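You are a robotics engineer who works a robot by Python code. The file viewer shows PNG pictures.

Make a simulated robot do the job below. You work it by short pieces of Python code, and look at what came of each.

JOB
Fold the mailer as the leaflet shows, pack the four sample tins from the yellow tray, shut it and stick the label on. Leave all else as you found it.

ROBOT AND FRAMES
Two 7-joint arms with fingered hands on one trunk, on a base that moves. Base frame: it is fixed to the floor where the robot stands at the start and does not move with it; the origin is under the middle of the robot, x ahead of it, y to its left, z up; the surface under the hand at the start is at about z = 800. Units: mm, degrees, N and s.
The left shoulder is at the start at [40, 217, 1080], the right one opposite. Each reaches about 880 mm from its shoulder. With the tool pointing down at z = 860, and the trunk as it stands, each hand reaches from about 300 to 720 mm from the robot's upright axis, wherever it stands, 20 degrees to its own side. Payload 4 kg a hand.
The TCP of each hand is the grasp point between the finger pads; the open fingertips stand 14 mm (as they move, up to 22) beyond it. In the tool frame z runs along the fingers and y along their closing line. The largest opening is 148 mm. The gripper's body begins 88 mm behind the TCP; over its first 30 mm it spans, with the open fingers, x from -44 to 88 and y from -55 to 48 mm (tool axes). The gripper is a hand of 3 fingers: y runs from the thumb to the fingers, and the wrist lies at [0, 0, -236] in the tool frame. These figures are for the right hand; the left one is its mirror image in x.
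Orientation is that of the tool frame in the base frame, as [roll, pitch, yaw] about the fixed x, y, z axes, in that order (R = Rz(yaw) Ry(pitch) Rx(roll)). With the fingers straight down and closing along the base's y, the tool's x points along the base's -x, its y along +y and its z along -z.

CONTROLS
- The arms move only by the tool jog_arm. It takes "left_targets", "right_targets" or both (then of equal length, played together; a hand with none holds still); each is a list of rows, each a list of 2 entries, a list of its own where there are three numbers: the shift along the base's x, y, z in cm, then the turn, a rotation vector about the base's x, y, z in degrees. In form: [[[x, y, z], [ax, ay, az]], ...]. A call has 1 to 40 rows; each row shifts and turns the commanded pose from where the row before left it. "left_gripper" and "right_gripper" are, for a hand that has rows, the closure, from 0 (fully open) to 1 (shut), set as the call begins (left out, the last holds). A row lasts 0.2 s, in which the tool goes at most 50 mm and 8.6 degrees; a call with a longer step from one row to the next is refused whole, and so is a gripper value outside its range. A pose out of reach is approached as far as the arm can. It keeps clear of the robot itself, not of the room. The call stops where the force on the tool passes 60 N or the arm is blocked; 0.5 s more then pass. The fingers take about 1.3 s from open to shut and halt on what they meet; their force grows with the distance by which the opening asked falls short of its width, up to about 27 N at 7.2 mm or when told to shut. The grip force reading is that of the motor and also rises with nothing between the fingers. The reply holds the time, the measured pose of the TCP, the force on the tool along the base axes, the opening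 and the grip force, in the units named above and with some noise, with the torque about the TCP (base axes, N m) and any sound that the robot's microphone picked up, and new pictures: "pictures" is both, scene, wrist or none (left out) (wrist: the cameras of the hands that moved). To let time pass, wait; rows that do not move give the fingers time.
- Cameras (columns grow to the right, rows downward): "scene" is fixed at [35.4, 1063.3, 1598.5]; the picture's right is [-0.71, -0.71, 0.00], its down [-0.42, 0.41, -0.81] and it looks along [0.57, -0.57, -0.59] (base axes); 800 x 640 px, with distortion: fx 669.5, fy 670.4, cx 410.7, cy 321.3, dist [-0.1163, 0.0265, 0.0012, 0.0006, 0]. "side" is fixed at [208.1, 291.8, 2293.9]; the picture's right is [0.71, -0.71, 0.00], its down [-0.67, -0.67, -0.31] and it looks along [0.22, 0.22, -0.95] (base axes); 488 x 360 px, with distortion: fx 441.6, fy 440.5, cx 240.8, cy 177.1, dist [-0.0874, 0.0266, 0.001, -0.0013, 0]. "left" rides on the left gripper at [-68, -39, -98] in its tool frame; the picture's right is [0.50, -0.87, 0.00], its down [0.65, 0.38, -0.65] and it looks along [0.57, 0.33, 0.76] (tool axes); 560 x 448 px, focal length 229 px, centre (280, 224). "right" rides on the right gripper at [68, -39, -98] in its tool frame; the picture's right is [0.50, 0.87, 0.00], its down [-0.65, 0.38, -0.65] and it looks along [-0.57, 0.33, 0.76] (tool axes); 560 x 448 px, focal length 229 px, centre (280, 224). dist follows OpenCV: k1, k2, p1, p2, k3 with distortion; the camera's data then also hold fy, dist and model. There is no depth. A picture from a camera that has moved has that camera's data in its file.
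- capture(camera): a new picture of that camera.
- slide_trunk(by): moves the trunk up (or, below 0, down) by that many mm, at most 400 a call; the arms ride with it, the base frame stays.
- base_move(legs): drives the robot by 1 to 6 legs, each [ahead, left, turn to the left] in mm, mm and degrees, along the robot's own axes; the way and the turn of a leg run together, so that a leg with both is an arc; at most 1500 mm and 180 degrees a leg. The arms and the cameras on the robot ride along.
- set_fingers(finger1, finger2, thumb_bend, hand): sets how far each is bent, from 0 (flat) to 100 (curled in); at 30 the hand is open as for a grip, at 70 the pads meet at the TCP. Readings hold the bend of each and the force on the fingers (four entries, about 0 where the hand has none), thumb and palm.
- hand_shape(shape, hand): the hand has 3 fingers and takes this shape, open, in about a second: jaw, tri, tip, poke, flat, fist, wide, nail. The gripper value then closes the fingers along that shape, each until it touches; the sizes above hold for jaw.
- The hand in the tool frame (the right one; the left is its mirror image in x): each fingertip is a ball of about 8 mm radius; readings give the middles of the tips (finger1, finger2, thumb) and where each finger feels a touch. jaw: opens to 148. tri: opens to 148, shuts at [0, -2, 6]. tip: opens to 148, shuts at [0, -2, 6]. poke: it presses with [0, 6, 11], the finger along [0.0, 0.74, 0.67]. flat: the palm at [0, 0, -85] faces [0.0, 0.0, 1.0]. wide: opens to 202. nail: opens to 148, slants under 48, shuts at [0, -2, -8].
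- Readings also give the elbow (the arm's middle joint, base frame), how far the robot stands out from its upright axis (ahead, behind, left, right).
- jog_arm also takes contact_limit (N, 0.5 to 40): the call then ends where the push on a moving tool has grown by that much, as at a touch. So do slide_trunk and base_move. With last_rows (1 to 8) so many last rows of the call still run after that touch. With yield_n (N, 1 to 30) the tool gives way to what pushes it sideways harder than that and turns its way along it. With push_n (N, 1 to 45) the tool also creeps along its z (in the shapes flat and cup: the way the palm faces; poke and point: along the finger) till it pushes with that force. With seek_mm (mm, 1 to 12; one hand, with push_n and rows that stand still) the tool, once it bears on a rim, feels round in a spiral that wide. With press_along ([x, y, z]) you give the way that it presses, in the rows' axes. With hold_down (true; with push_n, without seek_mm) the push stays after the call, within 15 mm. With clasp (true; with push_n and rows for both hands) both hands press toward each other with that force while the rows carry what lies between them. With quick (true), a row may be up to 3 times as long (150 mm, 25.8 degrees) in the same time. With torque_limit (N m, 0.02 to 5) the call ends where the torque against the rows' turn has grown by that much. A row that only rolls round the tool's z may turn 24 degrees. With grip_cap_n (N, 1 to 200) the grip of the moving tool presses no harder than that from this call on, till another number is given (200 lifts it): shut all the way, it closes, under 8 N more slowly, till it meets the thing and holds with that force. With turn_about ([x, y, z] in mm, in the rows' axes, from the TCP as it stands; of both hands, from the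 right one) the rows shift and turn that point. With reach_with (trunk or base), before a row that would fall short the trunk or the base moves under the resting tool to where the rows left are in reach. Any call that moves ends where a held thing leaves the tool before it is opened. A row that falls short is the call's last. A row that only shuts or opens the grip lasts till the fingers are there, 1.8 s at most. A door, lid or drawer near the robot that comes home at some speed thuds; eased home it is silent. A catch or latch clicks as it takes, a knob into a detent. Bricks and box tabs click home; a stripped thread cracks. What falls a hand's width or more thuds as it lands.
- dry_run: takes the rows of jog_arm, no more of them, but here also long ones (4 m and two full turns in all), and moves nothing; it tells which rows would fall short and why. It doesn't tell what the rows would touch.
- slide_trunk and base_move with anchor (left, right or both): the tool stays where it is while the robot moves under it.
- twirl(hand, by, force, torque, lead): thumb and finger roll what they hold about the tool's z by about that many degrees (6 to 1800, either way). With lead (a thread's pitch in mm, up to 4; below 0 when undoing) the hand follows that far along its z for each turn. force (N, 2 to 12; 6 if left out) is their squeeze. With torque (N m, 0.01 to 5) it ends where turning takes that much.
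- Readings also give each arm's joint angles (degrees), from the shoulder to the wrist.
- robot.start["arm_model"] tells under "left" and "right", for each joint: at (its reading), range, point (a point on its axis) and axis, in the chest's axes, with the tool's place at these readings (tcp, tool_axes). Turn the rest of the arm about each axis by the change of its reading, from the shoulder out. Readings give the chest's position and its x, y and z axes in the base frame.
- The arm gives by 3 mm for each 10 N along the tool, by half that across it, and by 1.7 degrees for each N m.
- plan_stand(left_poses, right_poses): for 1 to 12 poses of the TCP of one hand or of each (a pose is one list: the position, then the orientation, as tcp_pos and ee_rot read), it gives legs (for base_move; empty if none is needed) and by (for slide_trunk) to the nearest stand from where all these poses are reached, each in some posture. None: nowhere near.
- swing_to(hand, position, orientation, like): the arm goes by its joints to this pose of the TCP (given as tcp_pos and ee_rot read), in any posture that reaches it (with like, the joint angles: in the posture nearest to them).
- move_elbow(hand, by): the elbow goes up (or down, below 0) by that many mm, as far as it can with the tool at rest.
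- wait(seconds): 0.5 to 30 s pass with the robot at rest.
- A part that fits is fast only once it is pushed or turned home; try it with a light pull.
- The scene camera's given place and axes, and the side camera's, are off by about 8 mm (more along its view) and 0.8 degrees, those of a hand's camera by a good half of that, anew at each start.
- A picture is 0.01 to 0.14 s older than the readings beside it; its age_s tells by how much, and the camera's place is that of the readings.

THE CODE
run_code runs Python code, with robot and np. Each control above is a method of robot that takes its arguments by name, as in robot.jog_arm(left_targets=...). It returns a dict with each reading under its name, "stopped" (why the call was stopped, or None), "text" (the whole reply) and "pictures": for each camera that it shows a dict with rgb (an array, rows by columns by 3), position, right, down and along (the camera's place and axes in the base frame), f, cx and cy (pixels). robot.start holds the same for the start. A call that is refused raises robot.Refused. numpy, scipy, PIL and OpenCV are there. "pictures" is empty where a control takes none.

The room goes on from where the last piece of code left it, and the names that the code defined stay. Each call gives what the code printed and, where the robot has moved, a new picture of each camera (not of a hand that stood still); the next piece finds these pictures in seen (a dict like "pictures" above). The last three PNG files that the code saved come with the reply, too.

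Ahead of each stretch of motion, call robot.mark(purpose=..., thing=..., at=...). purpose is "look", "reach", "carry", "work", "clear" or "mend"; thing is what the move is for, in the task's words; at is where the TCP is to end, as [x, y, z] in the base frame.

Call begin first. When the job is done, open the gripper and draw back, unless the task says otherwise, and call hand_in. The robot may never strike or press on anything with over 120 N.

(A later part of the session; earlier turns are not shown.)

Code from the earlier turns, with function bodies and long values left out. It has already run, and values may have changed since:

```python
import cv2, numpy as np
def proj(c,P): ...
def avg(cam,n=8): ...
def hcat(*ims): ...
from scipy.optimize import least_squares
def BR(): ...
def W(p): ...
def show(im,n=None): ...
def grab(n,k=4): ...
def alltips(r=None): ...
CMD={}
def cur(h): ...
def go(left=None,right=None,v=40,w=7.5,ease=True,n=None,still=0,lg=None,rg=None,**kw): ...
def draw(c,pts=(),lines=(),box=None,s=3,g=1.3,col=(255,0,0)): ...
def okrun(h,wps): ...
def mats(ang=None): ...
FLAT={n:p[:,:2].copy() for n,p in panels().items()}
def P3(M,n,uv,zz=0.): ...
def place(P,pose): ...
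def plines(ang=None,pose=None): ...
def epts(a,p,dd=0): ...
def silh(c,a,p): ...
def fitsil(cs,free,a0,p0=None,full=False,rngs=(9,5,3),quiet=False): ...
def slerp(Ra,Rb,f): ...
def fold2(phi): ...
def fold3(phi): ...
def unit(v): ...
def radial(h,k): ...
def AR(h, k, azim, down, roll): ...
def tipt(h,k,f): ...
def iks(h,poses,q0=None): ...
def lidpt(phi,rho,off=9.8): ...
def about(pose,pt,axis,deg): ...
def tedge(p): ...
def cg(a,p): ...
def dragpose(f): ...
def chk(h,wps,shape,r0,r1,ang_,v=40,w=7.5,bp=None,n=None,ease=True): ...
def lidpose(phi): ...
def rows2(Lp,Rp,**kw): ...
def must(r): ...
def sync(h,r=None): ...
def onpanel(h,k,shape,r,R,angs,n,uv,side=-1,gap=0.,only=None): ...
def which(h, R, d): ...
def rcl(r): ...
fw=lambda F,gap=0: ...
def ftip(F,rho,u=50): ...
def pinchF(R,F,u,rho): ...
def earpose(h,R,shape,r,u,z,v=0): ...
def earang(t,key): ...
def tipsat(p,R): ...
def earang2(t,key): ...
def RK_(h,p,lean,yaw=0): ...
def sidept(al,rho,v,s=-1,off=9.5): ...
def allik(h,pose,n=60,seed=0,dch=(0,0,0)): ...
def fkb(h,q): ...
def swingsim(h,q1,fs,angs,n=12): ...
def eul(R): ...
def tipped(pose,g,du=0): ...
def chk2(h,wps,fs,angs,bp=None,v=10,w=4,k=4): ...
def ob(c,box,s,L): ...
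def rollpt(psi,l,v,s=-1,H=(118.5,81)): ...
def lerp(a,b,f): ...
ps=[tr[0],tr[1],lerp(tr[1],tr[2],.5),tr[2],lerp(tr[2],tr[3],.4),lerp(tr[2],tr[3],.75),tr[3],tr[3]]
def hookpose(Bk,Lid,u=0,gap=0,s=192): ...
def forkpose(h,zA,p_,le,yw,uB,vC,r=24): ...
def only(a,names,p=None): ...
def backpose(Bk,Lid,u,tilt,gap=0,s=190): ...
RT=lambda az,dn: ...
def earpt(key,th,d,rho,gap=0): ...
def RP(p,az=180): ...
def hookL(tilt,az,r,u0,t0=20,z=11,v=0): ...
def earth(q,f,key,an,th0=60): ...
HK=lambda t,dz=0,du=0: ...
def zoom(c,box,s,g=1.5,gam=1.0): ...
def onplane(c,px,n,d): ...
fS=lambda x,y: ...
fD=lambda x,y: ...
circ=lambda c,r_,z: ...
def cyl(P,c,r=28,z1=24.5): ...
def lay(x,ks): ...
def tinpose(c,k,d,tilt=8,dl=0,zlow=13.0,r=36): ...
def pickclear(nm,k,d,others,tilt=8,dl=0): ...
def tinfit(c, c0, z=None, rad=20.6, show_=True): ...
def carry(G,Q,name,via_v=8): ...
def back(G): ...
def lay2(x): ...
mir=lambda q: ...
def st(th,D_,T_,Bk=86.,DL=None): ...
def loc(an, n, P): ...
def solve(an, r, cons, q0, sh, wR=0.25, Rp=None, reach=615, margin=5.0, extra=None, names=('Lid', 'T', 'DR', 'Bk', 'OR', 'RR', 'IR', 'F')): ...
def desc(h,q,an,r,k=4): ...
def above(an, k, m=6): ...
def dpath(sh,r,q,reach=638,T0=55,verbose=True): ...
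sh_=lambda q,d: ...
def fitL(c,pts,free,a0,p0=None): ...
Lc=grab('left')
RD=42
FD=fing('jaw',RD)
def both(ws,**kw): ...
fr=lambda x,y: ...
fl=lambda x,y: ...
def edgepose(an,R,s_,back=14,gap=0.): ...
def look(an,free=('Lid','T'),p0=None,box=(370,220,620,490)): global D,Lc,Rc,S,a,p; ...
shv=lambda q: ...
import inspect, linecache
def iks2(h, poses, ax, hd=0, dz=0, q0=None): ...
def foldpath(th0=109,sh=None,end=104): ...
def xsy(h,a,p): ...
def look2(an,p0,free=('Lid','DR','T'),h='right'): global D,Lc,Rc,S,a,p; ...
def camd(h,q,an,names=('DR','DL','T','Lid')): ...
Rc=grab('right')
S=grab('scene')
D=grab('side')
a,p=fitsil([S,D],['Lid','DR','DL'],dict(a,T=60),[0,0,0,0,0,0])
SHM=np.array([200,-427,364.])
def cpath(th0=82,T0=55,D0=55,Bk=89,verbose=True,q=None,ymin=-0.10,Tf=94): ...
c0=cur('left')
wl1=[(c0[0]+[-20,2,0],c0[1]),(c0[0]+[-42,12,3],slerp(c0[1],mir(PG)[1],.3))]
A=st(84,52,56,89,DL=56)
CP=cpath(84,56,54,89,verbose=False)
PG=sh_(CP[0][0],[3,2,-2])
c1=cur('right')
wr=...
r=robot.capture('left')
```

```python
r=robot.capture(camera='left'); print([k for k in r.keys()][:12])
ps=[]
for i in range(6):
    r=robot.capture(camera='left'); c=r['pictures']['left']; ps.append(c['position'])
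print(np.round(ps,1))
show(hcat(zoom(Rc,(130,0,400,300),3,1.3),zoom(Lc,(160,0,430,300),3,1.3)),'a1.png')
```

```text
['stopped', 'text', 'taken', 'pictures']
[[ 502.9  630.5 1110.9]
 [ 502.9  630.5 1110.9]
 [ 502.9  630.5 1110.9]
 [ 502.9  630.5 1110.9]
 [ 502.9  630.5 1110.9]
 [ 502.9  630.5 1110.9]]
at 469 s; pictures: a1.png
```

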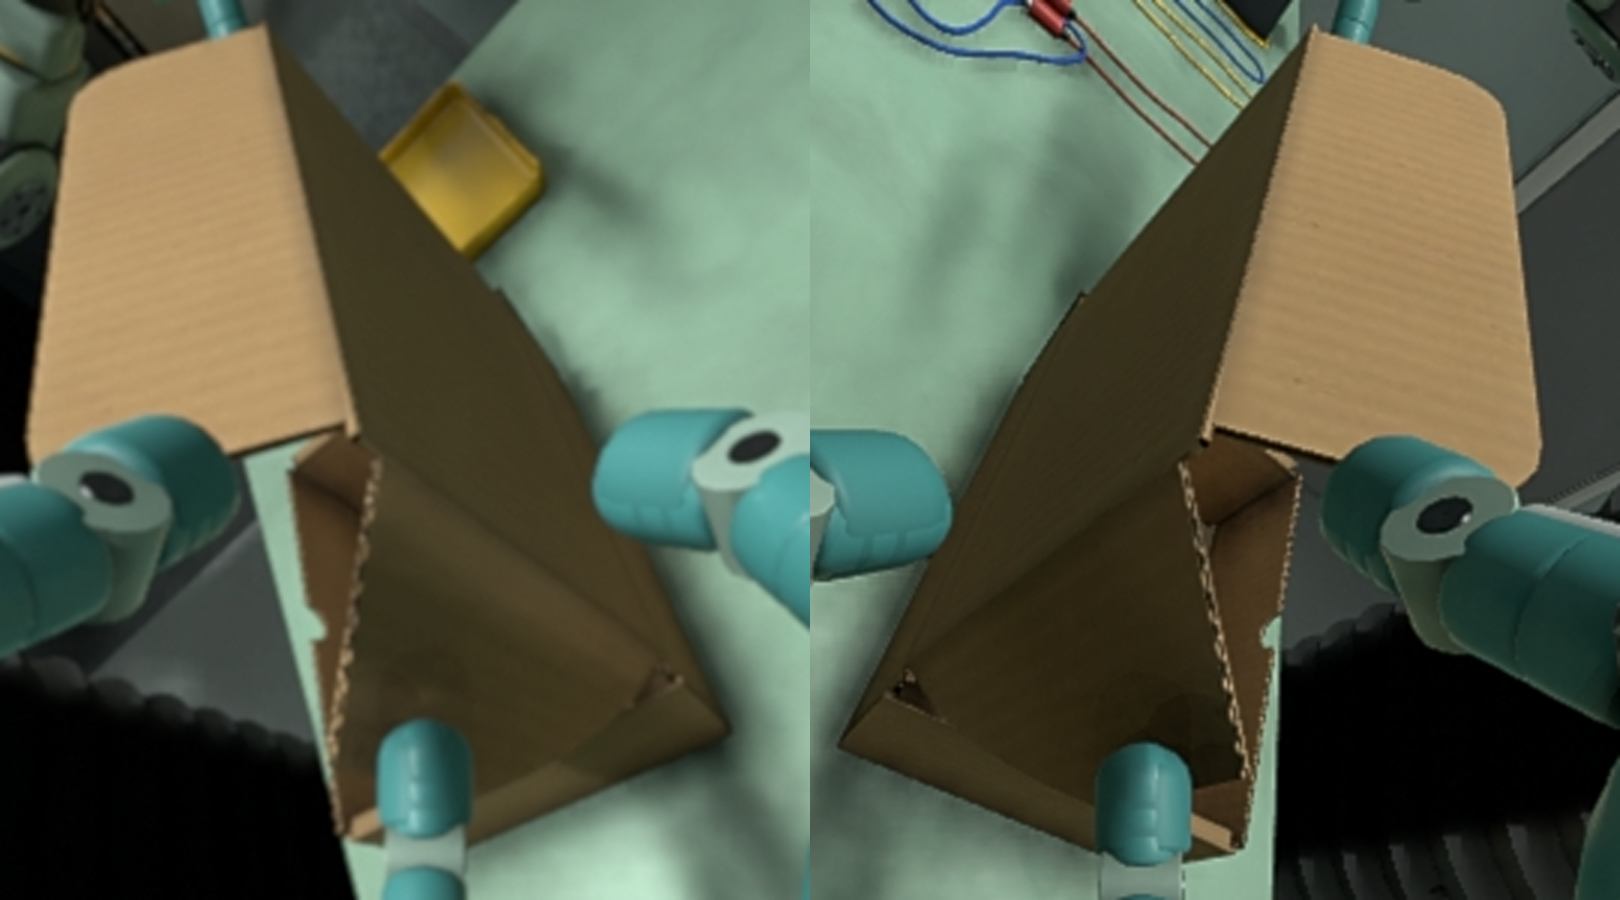

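```python
def pnp(c,pts,free,a0,p0=None,wp=(.3,.3,.3,.6,.6,.6)):
    p0=np.zeros(6) if p0 is None else np.array(p0,float)
    def f(x):
        aa=dict(a0,**dict(zip(free,x[6:]))); M=mats(aa)
        return np.concatenate([proj(c,W(place(P3(M,n,uv,zz),x[:6])))[0]-px for n,uv,zz,px in pts]+[(x[:6]-p0)*wp,(x[6:]-[a0[k] for k in free])*.08])
    s=least_squares(f,np.r_[p0,[a0[k] for k in free]]); aa=dict(a0,**dict(zip(free,s.x[6:]))); print(s.x.round(1),free,s.fun[:2*len(pts)].round(1)); return aa,s.x[:6]
zr=lambda x,y:(130+(x+.5)/3-.5,(y+.5)/3-.5); zl=lambda x,y:(160+(x-810+.5)/3-.5,(y+.5)/3-.5)
aR,pR=pnp(Rc,[('Lid',(110,297),-1,zr(355,432)),('Lid',(-110,297),-1,zr(266,25)),('Bk',(-117,150.5),-1,zr(499,289)),('DR',(110,290),0,zr(377,457)),('DR',(173.5,267.5),0,zr(332,770)),('Lid',(110,151),-1,zr(668,672)),('floor',(121,76),-1.5,zr(731,732))],['Lid','DR'],a)
aL,pL=pnp(Lc,[('Lid',(-110,297),-1,zl(1205,438)),('Lid',(110,297),-1,zl(1314,27)),('Bk',(117,150.5),-1,zl(1083,294)),('DL',(-110,290),0,zl(1183,462)),('DL',(-173.5,267.5),0,zl(1248,778)),('Lid',(-110,151),-1,zl(908,677)),('floor',(-121,76),-1.5,zl(840,745))],['Lid','DL'],a)
xsy('right',aR,pR); xsy('left',aL,pL); print('planned',desc('right',PG,A,RD,1))
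fitsil([S,D],['Lid','DL','DR','T'],a,[0,0,0,0,0,0])
```

```text
[ 1.3 -0.7 -1.8  1.4 -0.6  0.   4.3 47.8] ['Lid', 'DR'] [ 0.1  1.  -0.5 -1.1  0.3  1.5  0.2 -0.   0.1 -0.2 -1.1 -4.2  0.7  3.2]
[-1.1 -1.7 -0.1  2.5  0.7 -0.1  3.2 51.1] ['Lid', 'DL'] [ 0.   0.7 -0.2 -0.9  0.7  0.8  0.3  0.2 -0.5 -0.6  0.  -2.5 -0.3  2.3]
right xsy [[37.6, 128.6, -38.9], [48.9, 109.1, 30.0], [23.2, 175.0, 16.0]] A on flap w,s,n 55.1 109.1 -16.1
left xsy [[36.4, 125.6, -37.5], [48.3, 104.8, 32.2], [22.0, 171.2, 16.4]] A on flap w,s,n 55.4 104.8 -17.4
planned tcp [150.  61. 217.] ax [-0.93 -0.02 -0.36] xsy [[35, 130, -38], [47, 112, 31], [20, 177, 14]] reach 505 [('f1tip/DR', 7.7)]
n [187, 235] med 0.36 pose [ 0.1 -0.3  0.   0.   0.   0.4] {'F': 83.0, 'Bk': 89.0, 'DR': 56.3, 'Lid': 7.0, 'DL': 52.6, 'FL': 90.0, 'BL': 90.0, 'OL': 90.0, 'RL': 90.0, 'IL': 90.0, 'BRr': 90.0, 'FR': 90.0, 'OR': 90.0, 'RR': 90.0, 'IR': 90.0, 'T': 58.2}
at 469 s; pictures: none, as the robot has not moved
```

```python
CMD['left']=(CMD['left'][0]+BR()@np.array([-1.0,-2.0,0]),CMD['left'][1]); CMD['right']=(CMD['right'][0]+BR()@np.array([1.2,0,0]),CMD['right'][1])
KC=[q for q,_ in CP]
robot.mark(purpose='work',thing='dust flaps (fold in) and tuck flap',at=W(KC[3][0]).round().tolist())
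r=must(both([sh_(KC[1],[0,0,1]),sh_(KC[2],[0,0,2]),sh_(KC[3],[0,0,0.5])],v=6,w=3,still=2))
look2(st(83,94,58,89),[0,0,0,0,0,0],free=('Lid','DL','T','DR'),h='both')
```

```text
t 471.5 stopped None []
  left tcp [-106.5   38.5  216.4] F [-1.54  0.27  0.25] mean w 68.1 wide ff [0.0, 1.2, 0.0, 0.1, 0.1, 0.0] 
     tips [[-97.9, 79.6, 209.1], [-115.9, 12.8, 182.8], [-87.9, 20.9, 250.3]] q [56, 46, -41, 85, 157, -97, 122] el [-410. -194.  227.] touch [(1, [-106.1, 9.2, 182.4], [9.7, -3.6, -0.4])]
  right tcp [106.1  37.5 218.5] F [1.61 0.62 0.35] mean w 68.6 jaw ff [0.0, 1.4, 0.0, 0.0, 0.0, 0.0] 
     tips [[98.3, 79.4, 210.7], [116.0, 11.9, 184.6], [88.6, 19.8, 252.9]] q [74, 45, -74, 94, -59, 63, -106] el [ 510. -150.  291.] touch [(1, [106.3, 6.0, 184.0], [-9.7, -5.8, -0.6])]
n [178, 205, 120, 99] med 0.6 pose [ 1.2 -0.2 -0.1  2.3 -0.4 -0.1] {'F': 83.0, 'Bk': 89.0, 'DR': 96.6, 'Lid': 7.4, 'DL': 89.8, 'FL': 90.0, 'BL': 90.0, 'OL': 90.0, 'RL': 90.0, 'IL': 90.0, 'BRr': 90.0, 'FR': 90.0, 'OR': 90.0, 'RR': 90.0, 'IR': 90.0, 'T': 57.2}
left xsy [[-12.6, 129.0, -24.7], [5.3, 113.3, 45.0], [-22.9, 178.3, 26.8]] A on flap w,s,n 45.0 113.3 -5.1
right xsy [[-12.2, 129.3, -25.0], [5.4, 113.6, 45.4], [-21.4, 179.8, 27.3]] A on flap w,s,n 44.4 113.6 -10.6
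theta 83.6
at 472 s; pictures: scene, right, left, side, a1.png, a2.png
```

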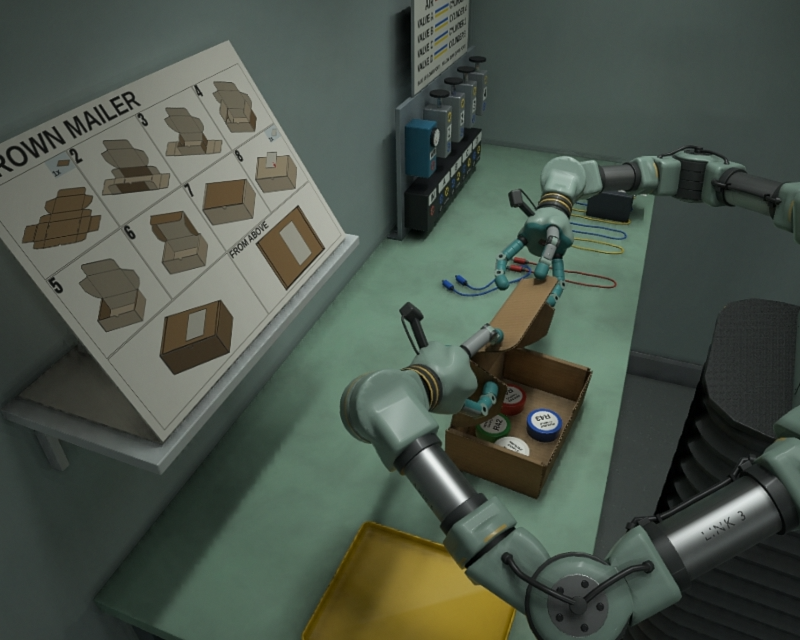

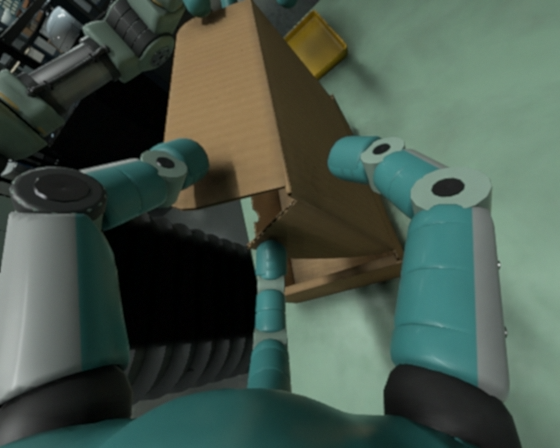

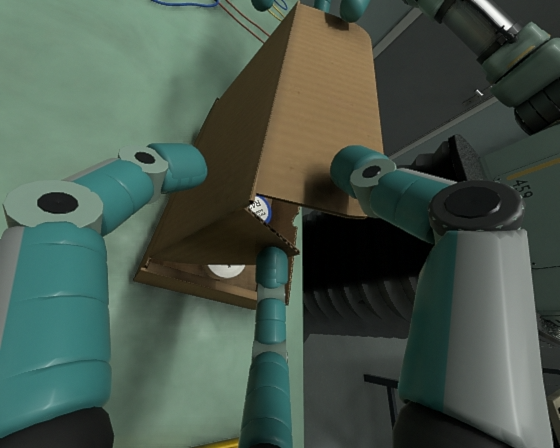

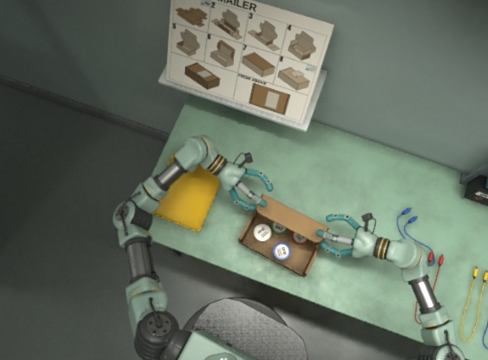

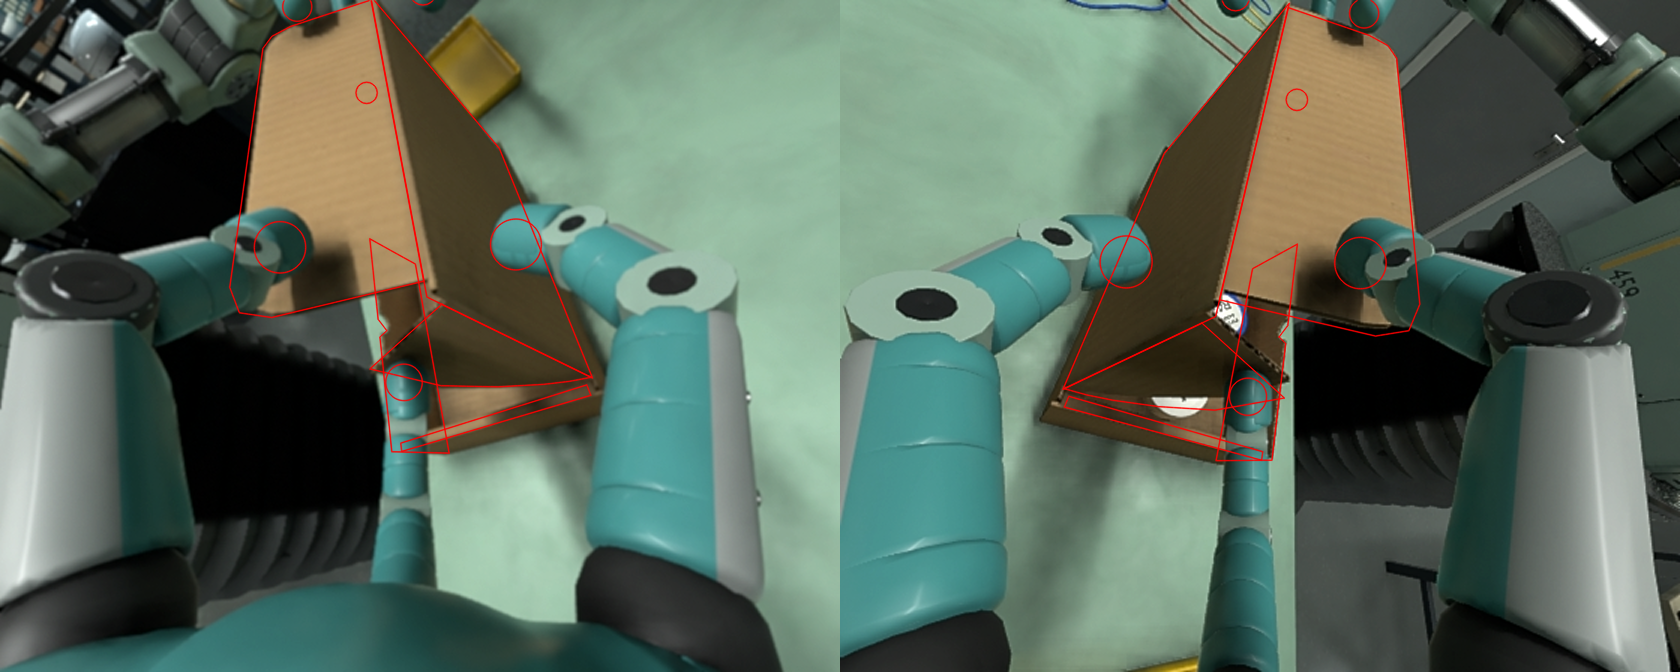

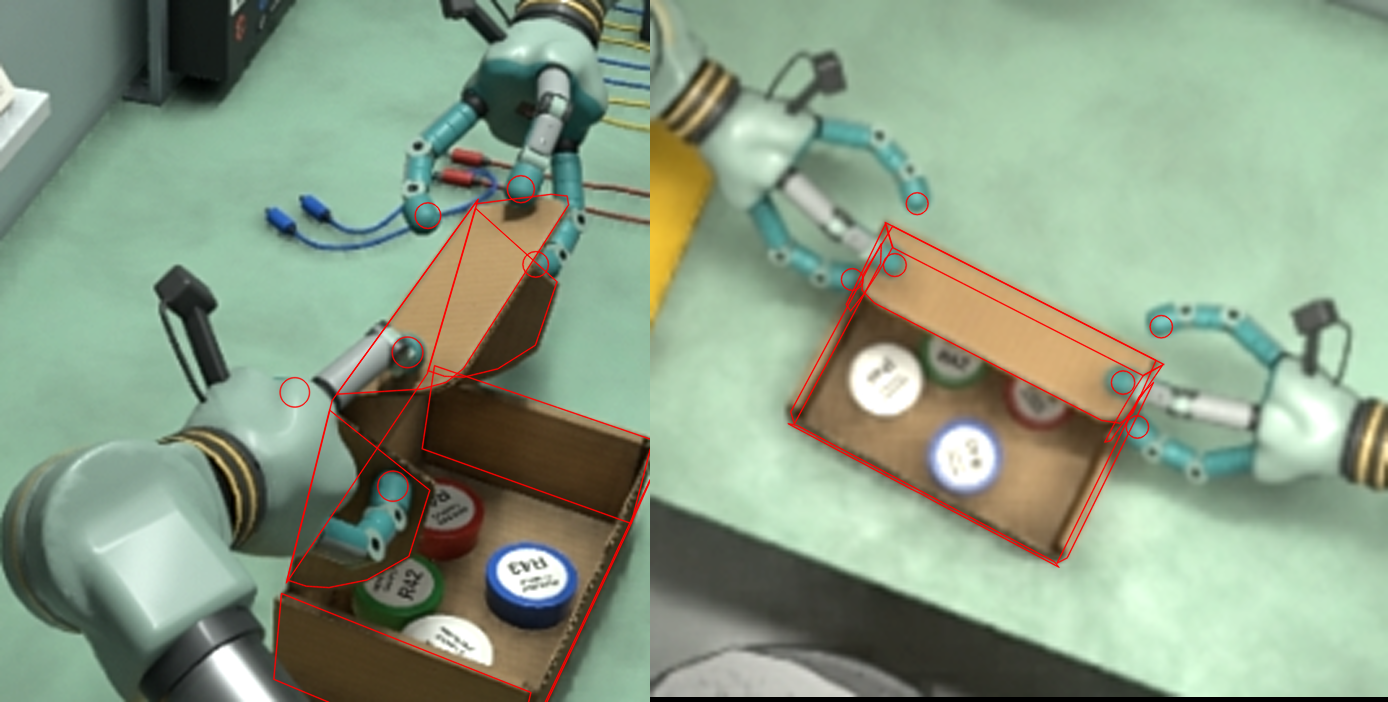

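```python
robot.mark(purpose='work',thing='lid (close, flaps inside the box)',at=W(KC[5][0]).round().tolist())
r=must(both(KC[4:6],v=5,w=2.5,still=2))
look2(st(63,95,83,90),[0,0,0,0,0,0],free=('Lid','DL','T','DR'),h='both')
```

```text
t 475.3 stopped None []
  left tcp [-101.7   -3.8  176.4] F [-1.48 -1.06  1.54] mean w 68.1 wide ff [0.1, 1.8, 0.1, 0.1, 1.6, 0.0] 
     tips [[-84.4, 33.2, 188.5], [-115.1, -8.3, 135.4], [-88.4, -38.6, 196.8]] q [44, 46, -31, 96, 148, -99, 97] el [-411. -229.  189.] touch [(1, [-106.8, -4.3, 131.3], [8.4, 4.0, -4.2]), (2, [-89.7, -36.4, 191.7], [-1.3, 2.3, -5.1])]
  right tcp [101.2  -5.5 178.5] F [ 1.98 -0.18  1.49] mean w 67.9 jaw ff [0.0, 1.9, 0.1, 0.0, 0.7, 0.0] 
     tips [[84.6, 32.6, 190.9], [115.0, -9.4, 137.2], [89.1, -40.5, 199.2]] q [68, 48, -73, 104, -68, 58, -128] el [ 524. -173.  269.] touch [(1, [106.2, -6.4, 132.7], [-8.9, 3.0, -4.5]), (2, [87.9, -37.6, 191.8], [-1.1, 2.9, -7.4])]
n [116, 186, 74, 78] med 0.57 pose [-0.6 -0.1 -3.3 -0.8  0.8  0.2] {'F': 83.0, 'Bk': 90.0, 'DR': 98.8, 'Lid': 30.7, 'DL': 76.5, 'FL': 90.0, 'BL': 90.0, 'OL': 90.0, 'RL': 90.0, 'IL': 90.0, 'BRr': 90.0, 'FR': 90.0, 'OR': 90.0, 'RR': 90.0, 'IR': 90.0, 'T': 74.8}
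left xsy [[-23.9, 122.6, -19.9], [6.0, 96.9, 42.3], [-19.6, 165.3, 38.0]] A on flap w,s,n 42.5 96.9 4.0
right xsy [[-27.9, 127.3, -21.4], [3.0, 102.2, 41.3], [-23.9, 170.8, 37.5]] A on flap w,s,n 40.3 102.2 -9.2
theta 59.3
at 475 s; pictures: scene, right, left, side, a1.png, a2.png
```

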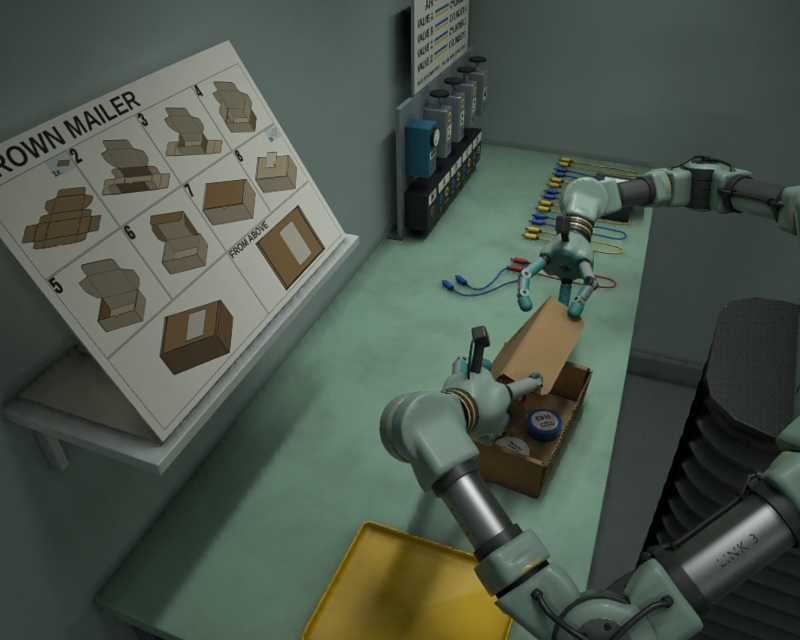

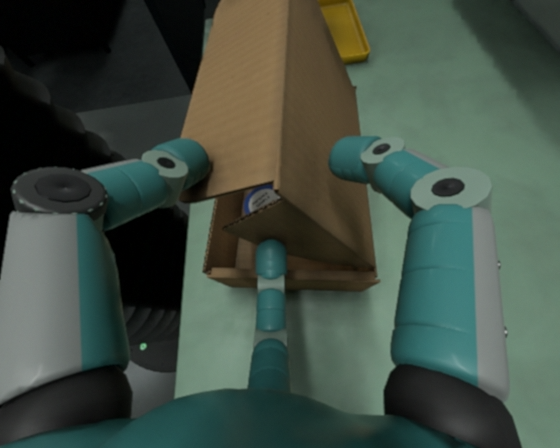

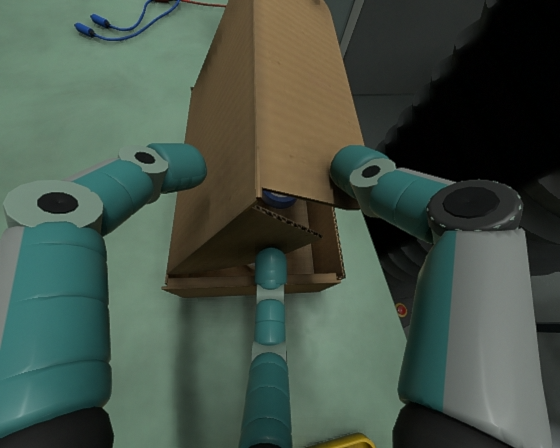

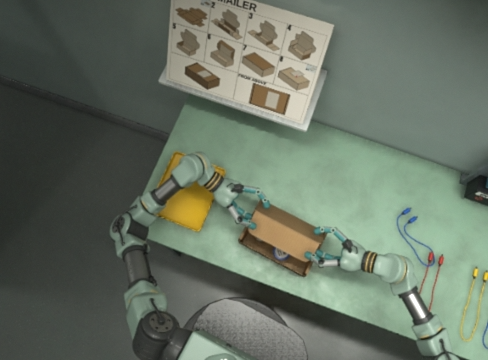

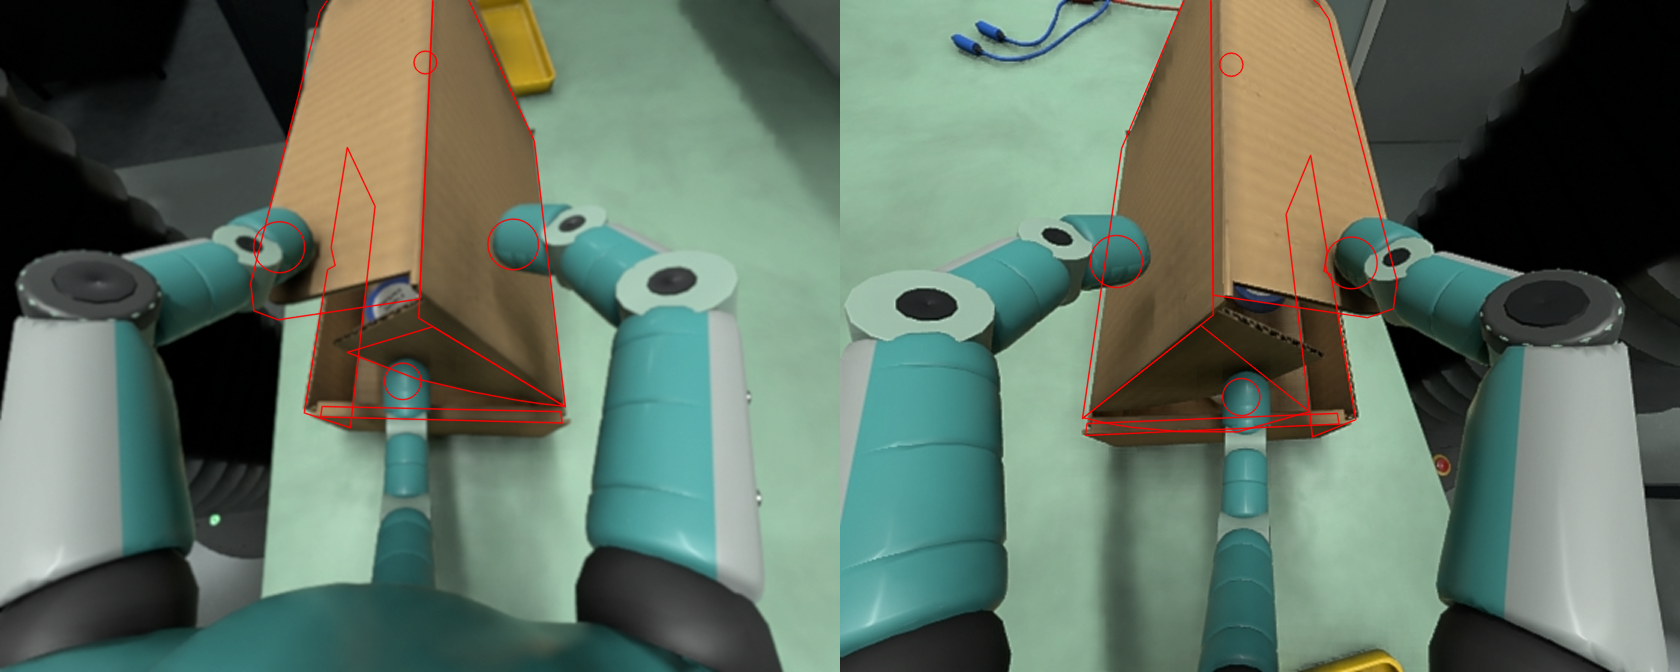

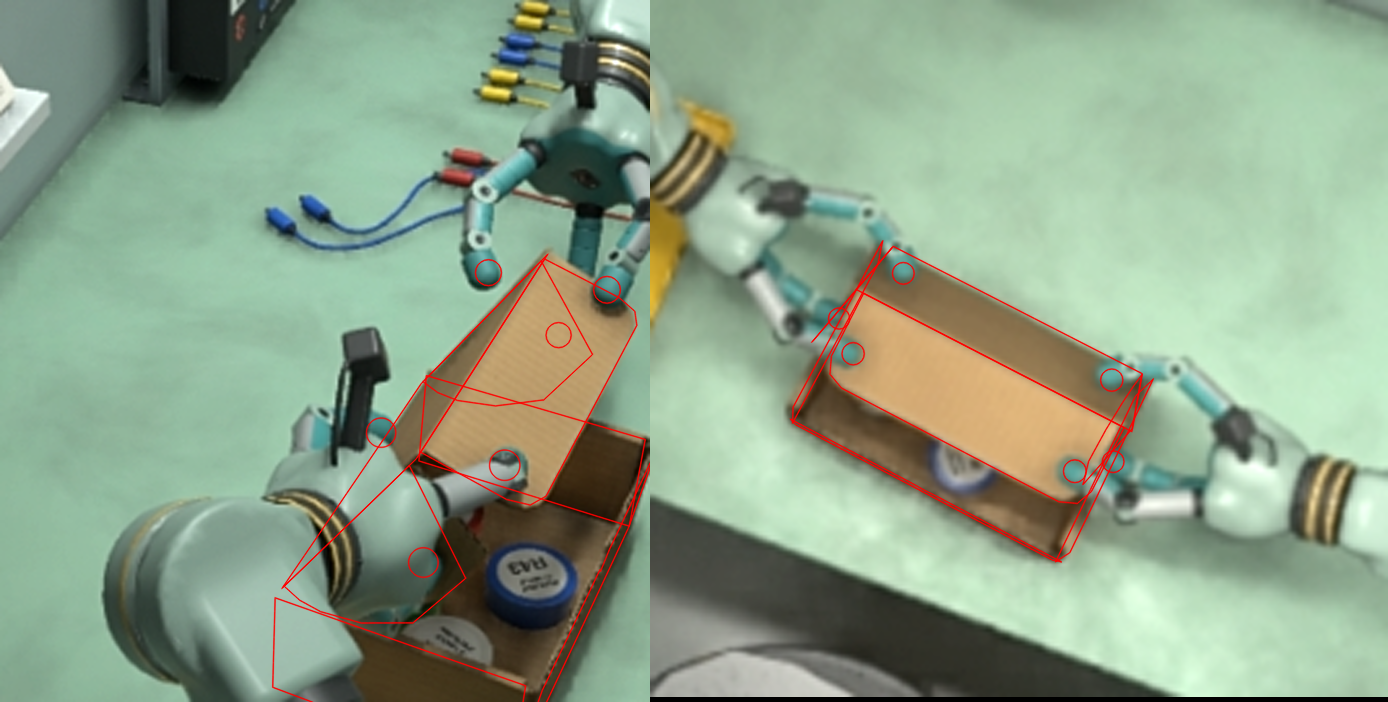

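```python
show(hcat(zoom(Rc,(150,60,400,310),3.3,1.3),zoom(Lc,(140,60,390,310),3.3,1.3)),'a1.png')
a,p=fitsil([S,D],['Lid','T'],st(60,96,77,90),[0,0,0,0,0,0]); xsy('left',a,p); xsy('right',a,p)
a,p=fitsil([S,D],['Lid','T','Bk'],a,p); xsy('left',a,p); xsy('right',a,p)
```

```text
n [123, 175] med 0.48 pose [-0.8 -0.2  0.   0.   0.   0.2] {'F': 83.0, 'Bk': 90.0, 'DR': 96.0, 'Lid': 30.3, 'DL': 96.0, 'FL': 90.0, 'BL': 90.0, 'OL': 90.0, 'RL': 90.0, 'IL': 90.0, 'BRr': 90.0, 'FR': 90.0, 'OR': 90.0, 'RR': 90.0, 'IR': 90.0, 'T': 84.5}
left xsy [[-26.9, 119.0, -20.4], [3.8, 94.2, 41.7], [-22.7, 162.3, 37.0]] A on flap w,s,n 41.1 94.2 -8.2
right xsy [[-24.9, 121.7, -20.6], [5.2, 96.8, 42.5], [-20.8, 165.6, 38.0]] A on flap w,s,n 41.8 96.8 -9.6
n [132, 175] med 0.45 pose [-0.9 -0.1  0.   0.   0.   0.4] {'F': 83.0, 'Bk': 94.1, 'DR': 96.0, 'Lid': 23.9, 'DL': 96.0, 'FL': 90.0, 'BL': 90.0, 'OL': 90.0, 'RL': 90.0, 'IL': 90.0, 'BRr': 90.0, 'FR': 90.0, 'OR': 90.0, 'RR': 90.0, 'IR': 90.0, 'T': 82.2}
left xsy [[-27.2, 117.4, -20.4], [3.7, 90.0, 40.6], [-22.7, 158.2, 38.8]] A on flap w,s,n 40.0 90.0 -7.9
right xsy [[-24.6, 120.3, -19.9], [5.3, 92.9, 42.2], [-20.7, 161.8, 40.4]] A on flap w,s,n 41.4 92.9 -9.7
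at 475 s; pictures: a1.png
```

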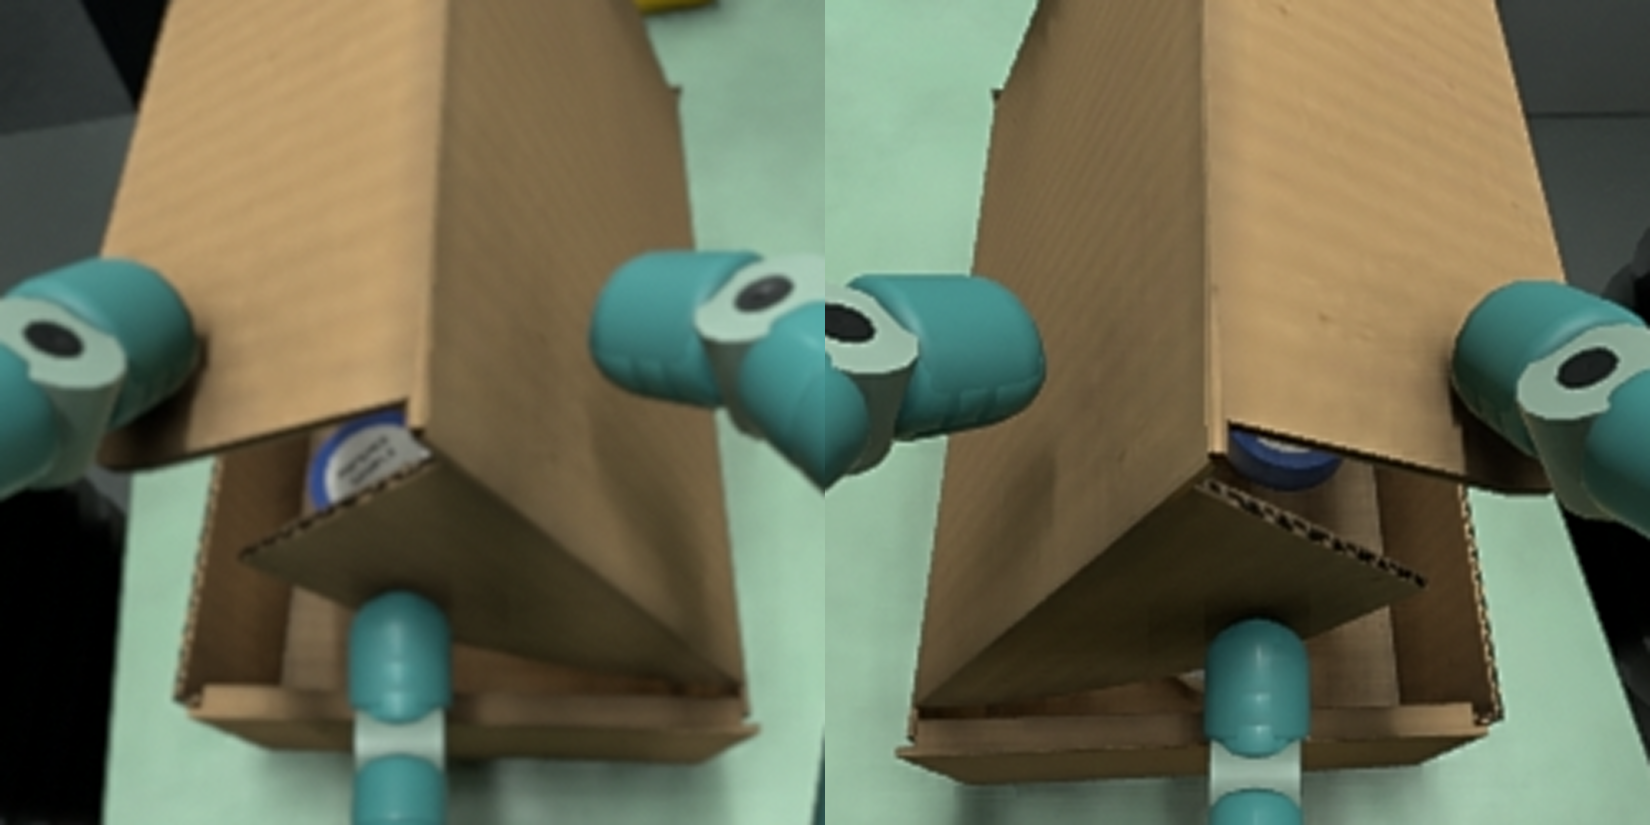

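```python
zr=lambda x,y:(150+(x+.5)/3.3-.5,60+(y+.5)/3.3-.5); zl=lambda x,y:(140+(x-825+.5)/3.3-.5,60+(y+.5)/3.3-.5)
print(FLAT['OR'],FLAT['F'])
wp=(.2,.2,.2,.8,.8,.5)
aR,pR=pnp(Rc,[('Lid',(110,297),-1.5,zr(424,430)),('T',(104,297),-1.5,zr(405,402)),('T',(104,345),-1.5,zr(150,458)),('DR',(110,290),0,zr(432,460)),('DR',(173.5,267.5),0,zr(241,555)),('Bk',(117,150.5),-1.5,zr(748,715)),('Bk',(-117,150.5),-1.5,zr(680,89)),('OR',(194.5,76),-1.5,zr(759,727)),('OR',(194.5,-76),-1.5,zr(190,712)),('F',(117,-150.5),-1.5,zr(175,698)),('floor',(121,76),-1.5,zr(700,763)),('floor',(121,-76),-1.5,zr(272,749))],['Bk','Lid','T','DR','F'],a,wp=wp)
aL,pL=pnp(Lc,[('Lid',(-110,297),-1.5,zl(1209,455)),('T',(-104,297),-1.5,zl(1229,422)),('T',(-104,345),-1.5,zl(1500,484)),('DL',(-110,290),0,zl(1200,484)),('DL',(-173.5,267.5),0,zl(1426,582)),('Bk',(-117,150.5),-1.5,zl(910,738)),('Bk',(117,150.5),-1.5,zl(993,91)),('OL',(-194.5,76),-1.5,zl(897,751)),('OL',(-194.5,-76),-1.5,zl(1488,732)),('F',(-117,-150.5),-1.5,zl(1503,718)),('floor',(-121,76),-1.5,zl(965,783)),('floor',(-121,-76),-1.5,zl(1420,762))],['Bk','Lid','T','DL','F'],a,wp=wp)
xsy('right',aR,pR); xsy('left',aL,pL)
show(hcat(draw(Rc,alltips(),only(aR,['Lid','T','DR','RR','F','OR','Bk'],pR),(150,60,400,310),3.3,1.3),draw(Lc,alltips(),only(aL,['Lid','T','DL','RL','F','OL','Bk'],pL),(140,60,390,310),3.3,1.3)),'a1.png')
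```

```text
[[119.5 -76. ]
 [194.5 -76. ]
 [194.5  76. ]
 [119.5  76. ]] [[-117.   -76. ]
 [ 117.   -76. ]
 [ 117.  -149.5]
 [  10.  -149.5]
 [   0.  -139.5]
 [ -10.  -149.5]
 [-117.  -149.5]]
[-1.6  2.2 -0.7  0.1 -0.3 -0.6 92.7 25.9 86.4 96.2 86. ] ['Bk', 'Lid', 'T', 'DR', 'F'] [-1.6  1.1  0.  -4.1 -2.   3.7  2.8  0.5  0.8  0.2 -0.3 -0.6  0.2  0.9 -0.5  0.5  1.1 -1.  -0.  -1.  -1.4  0.5  0.9 -0.5]
[ 2.8 -2.2  2.1 -0.2  0.2  0.3 92.8 26.2 88.7 95.1 86.5] ['Bk', 'Lid', 'T', 'DL', 'F'] [ 1.   0.8 -0.  -3.9  2.1  4.  -2.2  0.6 -0.6  0.1 -0.2 -0.4  0.1  0.8  0.1  0.7 -0.8 -1.4 -0.  -1.8  3.2  0.7 -3.1  0.4]
right xsy [[-23.5, 121.1, -19.4], [6.9, 94.1, 42.7], [-18.2, 163.3, 40.3]] A on flap w,s,n 41.7 94.1 -11.5
left xsy [[-22.8, 115.1, -21.1], [7.9, 88.6, 40.4], [-18.4, 156.8, 37.5]] A on flap w,s,n 39.6 88.6 -11.4
at 475 s; pictures: a1.png
```

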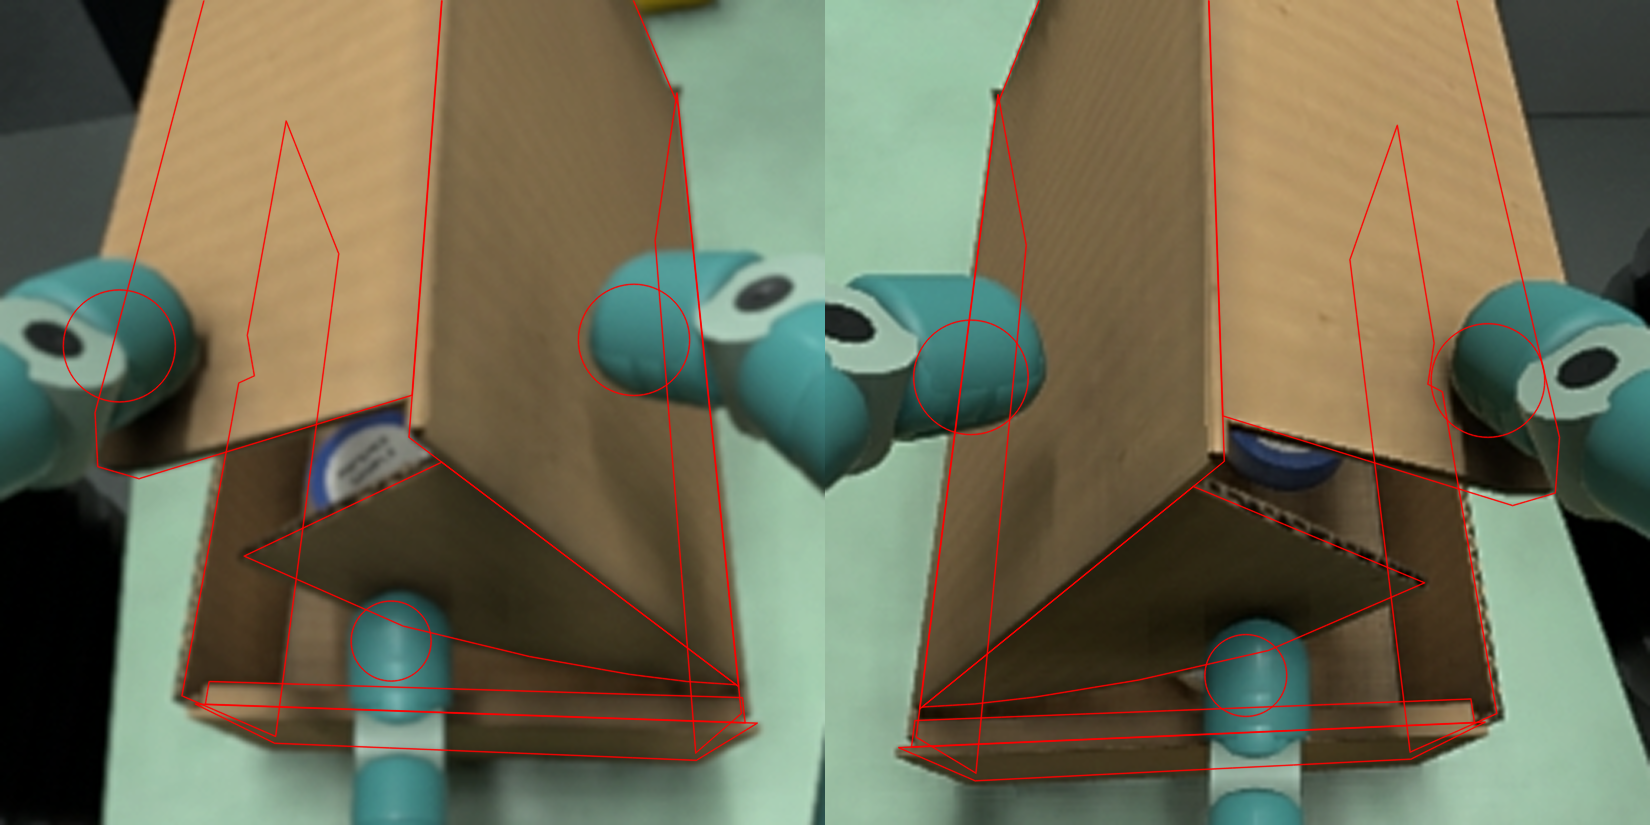

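```python
def cp2(q,keys,Bk=92):
    out=[]; th0=61
    for th,T_,t_,cg,xa,xb in keys:
        an=st(th,93 if xa is None else 90,T_,Bk); an['F']=86; q=about(q,[0,74,74],[1,0,0],th0-th); th0=th
        cons=[(0,'Lid',(110+xb-2,150.5+105),-1,(.3,.03),cg),(2,'T',(110+xb,297+t_),-1,(.5,.8),0)]
        if xa is None: cons.append((1,'DR',(110+48,150.5+88),-1,(.03,.02),0))
        q=solve(an,RD,cons,q,SHM,wR=0.02,reach=625,margin=3,extra=(None if xa is None else lambda p,R,T:[1.0*(110+xa-T[1,0])])); out.append((q,an))
        T=q[0]+np.array([tipt('right',k,FD) for k in range(3)])@q[1].T; t=loc(an,'T',T[2:])[0]
        print(th,T_,'t',round(t[1]-297),round(t[2],1),'tips',T.round().tolist(),desc('right',q,an,RD,5))
    return out
print(desc('right',cur('right'),st(61,96,82,92.7),RD,3))
CQ=cp2(cur('right'),[(54,92,43,0,None,-21),(45,100,43,-1.5,20,-23),(35,105,43,-2.5,27,-24),(27,105,42,-2.5,27,-24),(21.5,104,41,-2.5,27,-24)])
for h in('left','right'):
    s=[(mir(q) if h=='left' else q) for q,_ in CQ]; print(h,okrun(h,s))
    for x in iks(h,s): print('  ',x)
```

```text
tcp [102.  -6. 177.] ax [-0.9  -0.1  -0.43] xsy [[-25, 120, -19], [5, 94, 42], [-21, 162, 40]] reach 454 [('f1tip/DR', -0.7), ('f2tip/T', -0.1), ('f0tip/Lid', 9.2)]
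54 92 t 43 -10.0 tips [[87.0, 19.0, 167.0], [118.0, -22.0, 116.0], [89.0, -53.0, 175.0]] tcp [104. -18. 155.] ax [-0.88 -0.08 -0.46] xsy [[-23, 106, -10], [7, 89, 54], [-21, 155, 43]] reach 440 [('f2tip/T', 0.0), ('f0tip/Lid', 0.1), ('f1tip/DR', 0.1), ('f2d/T', 9.9), ('f0d/Lid', 10.2)]
45 100 t 43 -10.0 tips [[85.0, 9.0, 151.0], [130.0, -25.0, 105.0], [87.0, -63.0, 149.0]] tcp [105. -26. 139.] ax [-0.72  0.   -0.69] xsy [[-25, 99, -9], [19, 90, 48], [-23, 149, 44]] reach 406 [('f0tip/Lid', -1.4), ('f2tip/T', 0.1), ('f1tip/DR', 9.4), ('f0d/Lid', 10.4), ('f2d/T', 11.0)]
35 105 t 43 -10.0 tips [[84.0, 0.0, 135.0], [137.0, -27.0, 93.0], [86.0, -71.0, 122.0]] tcp [106. -33. 122.] ax [-0.57  0.13 -0.81] xsy [[-26, 94, -8], [26, 93, 43], [-24, 145, 44]] reach 367 [('f0tip/Lid', -2.4), ('f2tip/T', 0.1), ('f0d/Lid', 10.3), ('f2d/T', 10.9), ('f1tip/OR', 14.7)]
27 105 t 42 -10.0 tips [[84.0, -7.0, 124.0], [137.0, -29.0, 79.0], [86.0, -76.0, 102.0]] tcp [106. -39. 107.] ax [-0.57  0.23 -0.79] xsy [[-26, 94, -8], [26, 93, 42], [-24, 145, 43]] reach 343 [('f0tip/Lid', -2.4), ('f2tip/T', 0.1), ('f1tip/OR', 7.4), ('f1tip/RR', 7.4), ('f0d/Lid', 10.4)]
21.5 104 t 41 -10.0 tips [[84.0, -11.0, 116.0], [137.0, -30.0, 70.0], [86.0, -79.0, 89.0]] tcp [106. -42.  96.] ax [-0.57  0.29 -0.77] xsy [[-26, 94, -8], [26, 94, 42], [-24, 146, 42]] reach 330 [('f0tip/Lid', -2.4), ('f2tip/T', 0.1), ('f2tip/F', 5.8), ('f1tip/OR', 6.9), ('f1tip/RR', 7.8)]
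left OK
   ([39, 47, -30, 99, 145, -97, 96], 0, [-415, -246, 180])
   ([44, 49, -34, 110, 131, -98, 103], 0, [-423, -240, 200])
   ([44, 50, -37, 121, 116, -98, 110], 0, [-427, -243, 203])
   ([36, 51, -32, 126, 107, -94, 106], 0, [-430, -268, 183])
   ([30, 51, -30, 129, 100, -90, 102], 0, [-430, -285, 169])
right OK
   ([67, 48, -75, 107, -71, 55, -125], 0, [529, -176, 264])
   ([79, 47, -86, 115, -92, 55, -107], 0, [523, -157, 311])
   ([85, 44, -94, 124, -115, 58, -89], 0, [509, -142, 336])
   ([83, 45, -96, 129, -130, 57, -82], 0, [514, -147, 324])
   ([80, 46, -97, 132, -140, 57, -77], 0, [516, -151, 312])
at 475 s; pictures: scene, side
```

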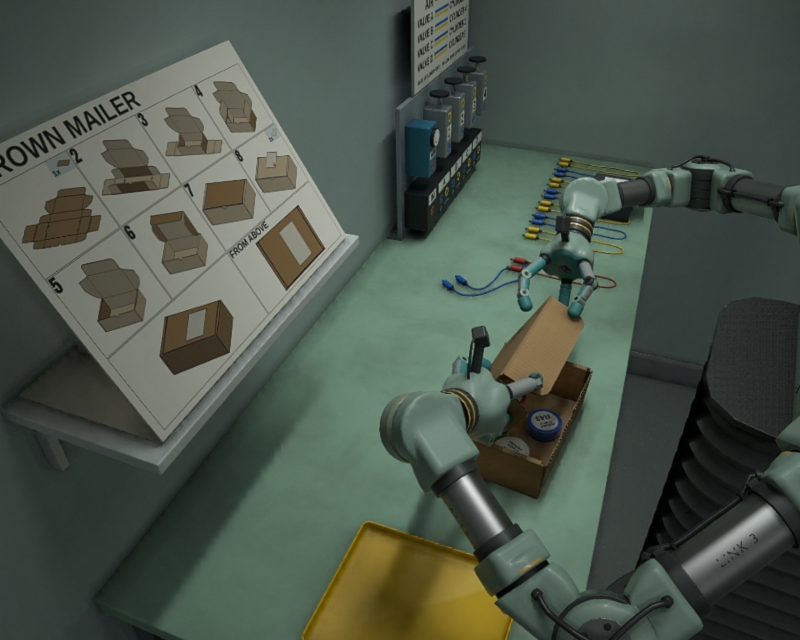

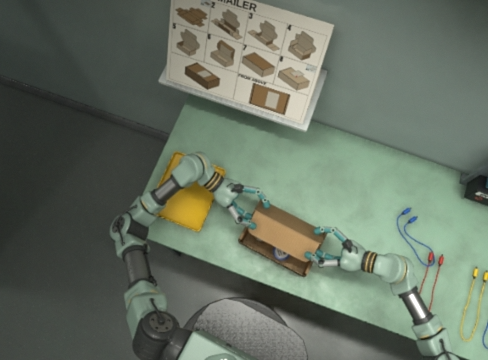

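```python
CMD['left']=(CMD['left'][0]+BR()@np.array([0,1.0,-1.2]),CMD['left'][1])
KQ=[q for q,_ in CQ]
robot.mark(purpose='work',thing='lid (close, tuck flap into the box)',at=W(KQ[-1][0]).round().tolist())
r=must(both(KQ[:2],v=4,w=2.5,still=2))
def look3(an,p0=None,free=('Lid','T','Bk'),bx=((150,60,400,310),(140,60,390,310))):
    global S,D,Lc,Rc,a,p
    S=grab('scene'); D=grab('side'); Lc=grab('left'); Rc=grab('right')
    a,p=fitsil([S,D],list(free),an,p0 or [0,0,0,0,0,0]); xsy('left',a,p); xsy('right',a,p); print('theta',round(180-a['Bk']-a['Lid'],1))
    show(hcat(draw(Rc,alltips(),only(a,['Lid','T','RR','F','OR'],p),bx[0],3.3,1.3),draw(Lc,alltips(),only(a,['Lid','T','RL','F','OL'],p),bx[1],3.3,1.3)),'a1.png')
    show(hcat(draw(S,alltips(),only(a,['Lid','T','F','OL','OR'],p),(400,250,620,500),3,1.4),draw(D,alltips(),only(a,['Lid','T','F','OL','OR'],p),(205,160,375,310),5,1.2)),'a2.png')
look3(dict(st(45,90,99,92),F=86))
```

```text
t 479.5 stopped None []
  left tcp [-102.5  -26.4  140. ] F [ 0.09 -0.04  0.49] mean w 69.2 wide ff [0.4, 0.0, 0.1, 0.0, 0.3, 0.0] 
     tips [[-82.5, 9.1, 152.7], [-126.7, -24.9, 105.5], [-84.1, -63.6, 149.7]] q [44, 49, -34, 111, 131, -98, 104] el [-428. -239.  199.] touch [(0, [-82.8, 3.8, 148.1], [-0.3, -5.3, -4.6])]
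  right tcp [103.9 -26.2 139.3] F [-0.23 -1.09  3.04] mean w 69.0 jaw ff [0.9, 0.0, 0.0, 0.1, 2.2, 0.0] 
     tips [[84.3, 9.6, 151.8], [128.3, -24.7, 106.0], [86.6, -63.6, 149.7]] q [79, 48, -86, 116, -92, 55, -107] el [ 522. -159.  312.] touch [(0, [83.8, 4.5, 147.4], [-0.5, -5.1, -4.4]), (2, [86.3, -57.9, 145.5], [-0.3, 5.6, -4.2])]
n [90, 158] med 0.6 pose [-0.3  0.1  0.   0.   0.   0.2] {'F': 86.0, 'Bk': 92.9, 'DR': 90.0, 'Lid': 41.8, 'DL': 90.0, 'FL': 90.0, 'BL': 90.0, 'OL': 90.0, 'RL': 90.0, 'IL': 90.0, 'BRr': 90.0, 'FR': 90.0, 'OR': 90.0, 'RR': 90.0, 'IR': 90.0, 'T': 99.4}
left xsy [[-28.2, 99.5, -9.7], [15.8, 89.8, 47.2], [-26.4, 148.2, 43.8]] A on flap w,s,n 47.2 89.8 -15.8
right xsy [[-25.8, 98.9, -9.1], [17.9, 90.5, 47.3], [-23.7, 148.5, 44.1]] A on flap w,s,n 47.3 90.5 -17.9
theta 45.3
at 480 s; pictures: scene, right, left, side, a1.png, a2.png
```

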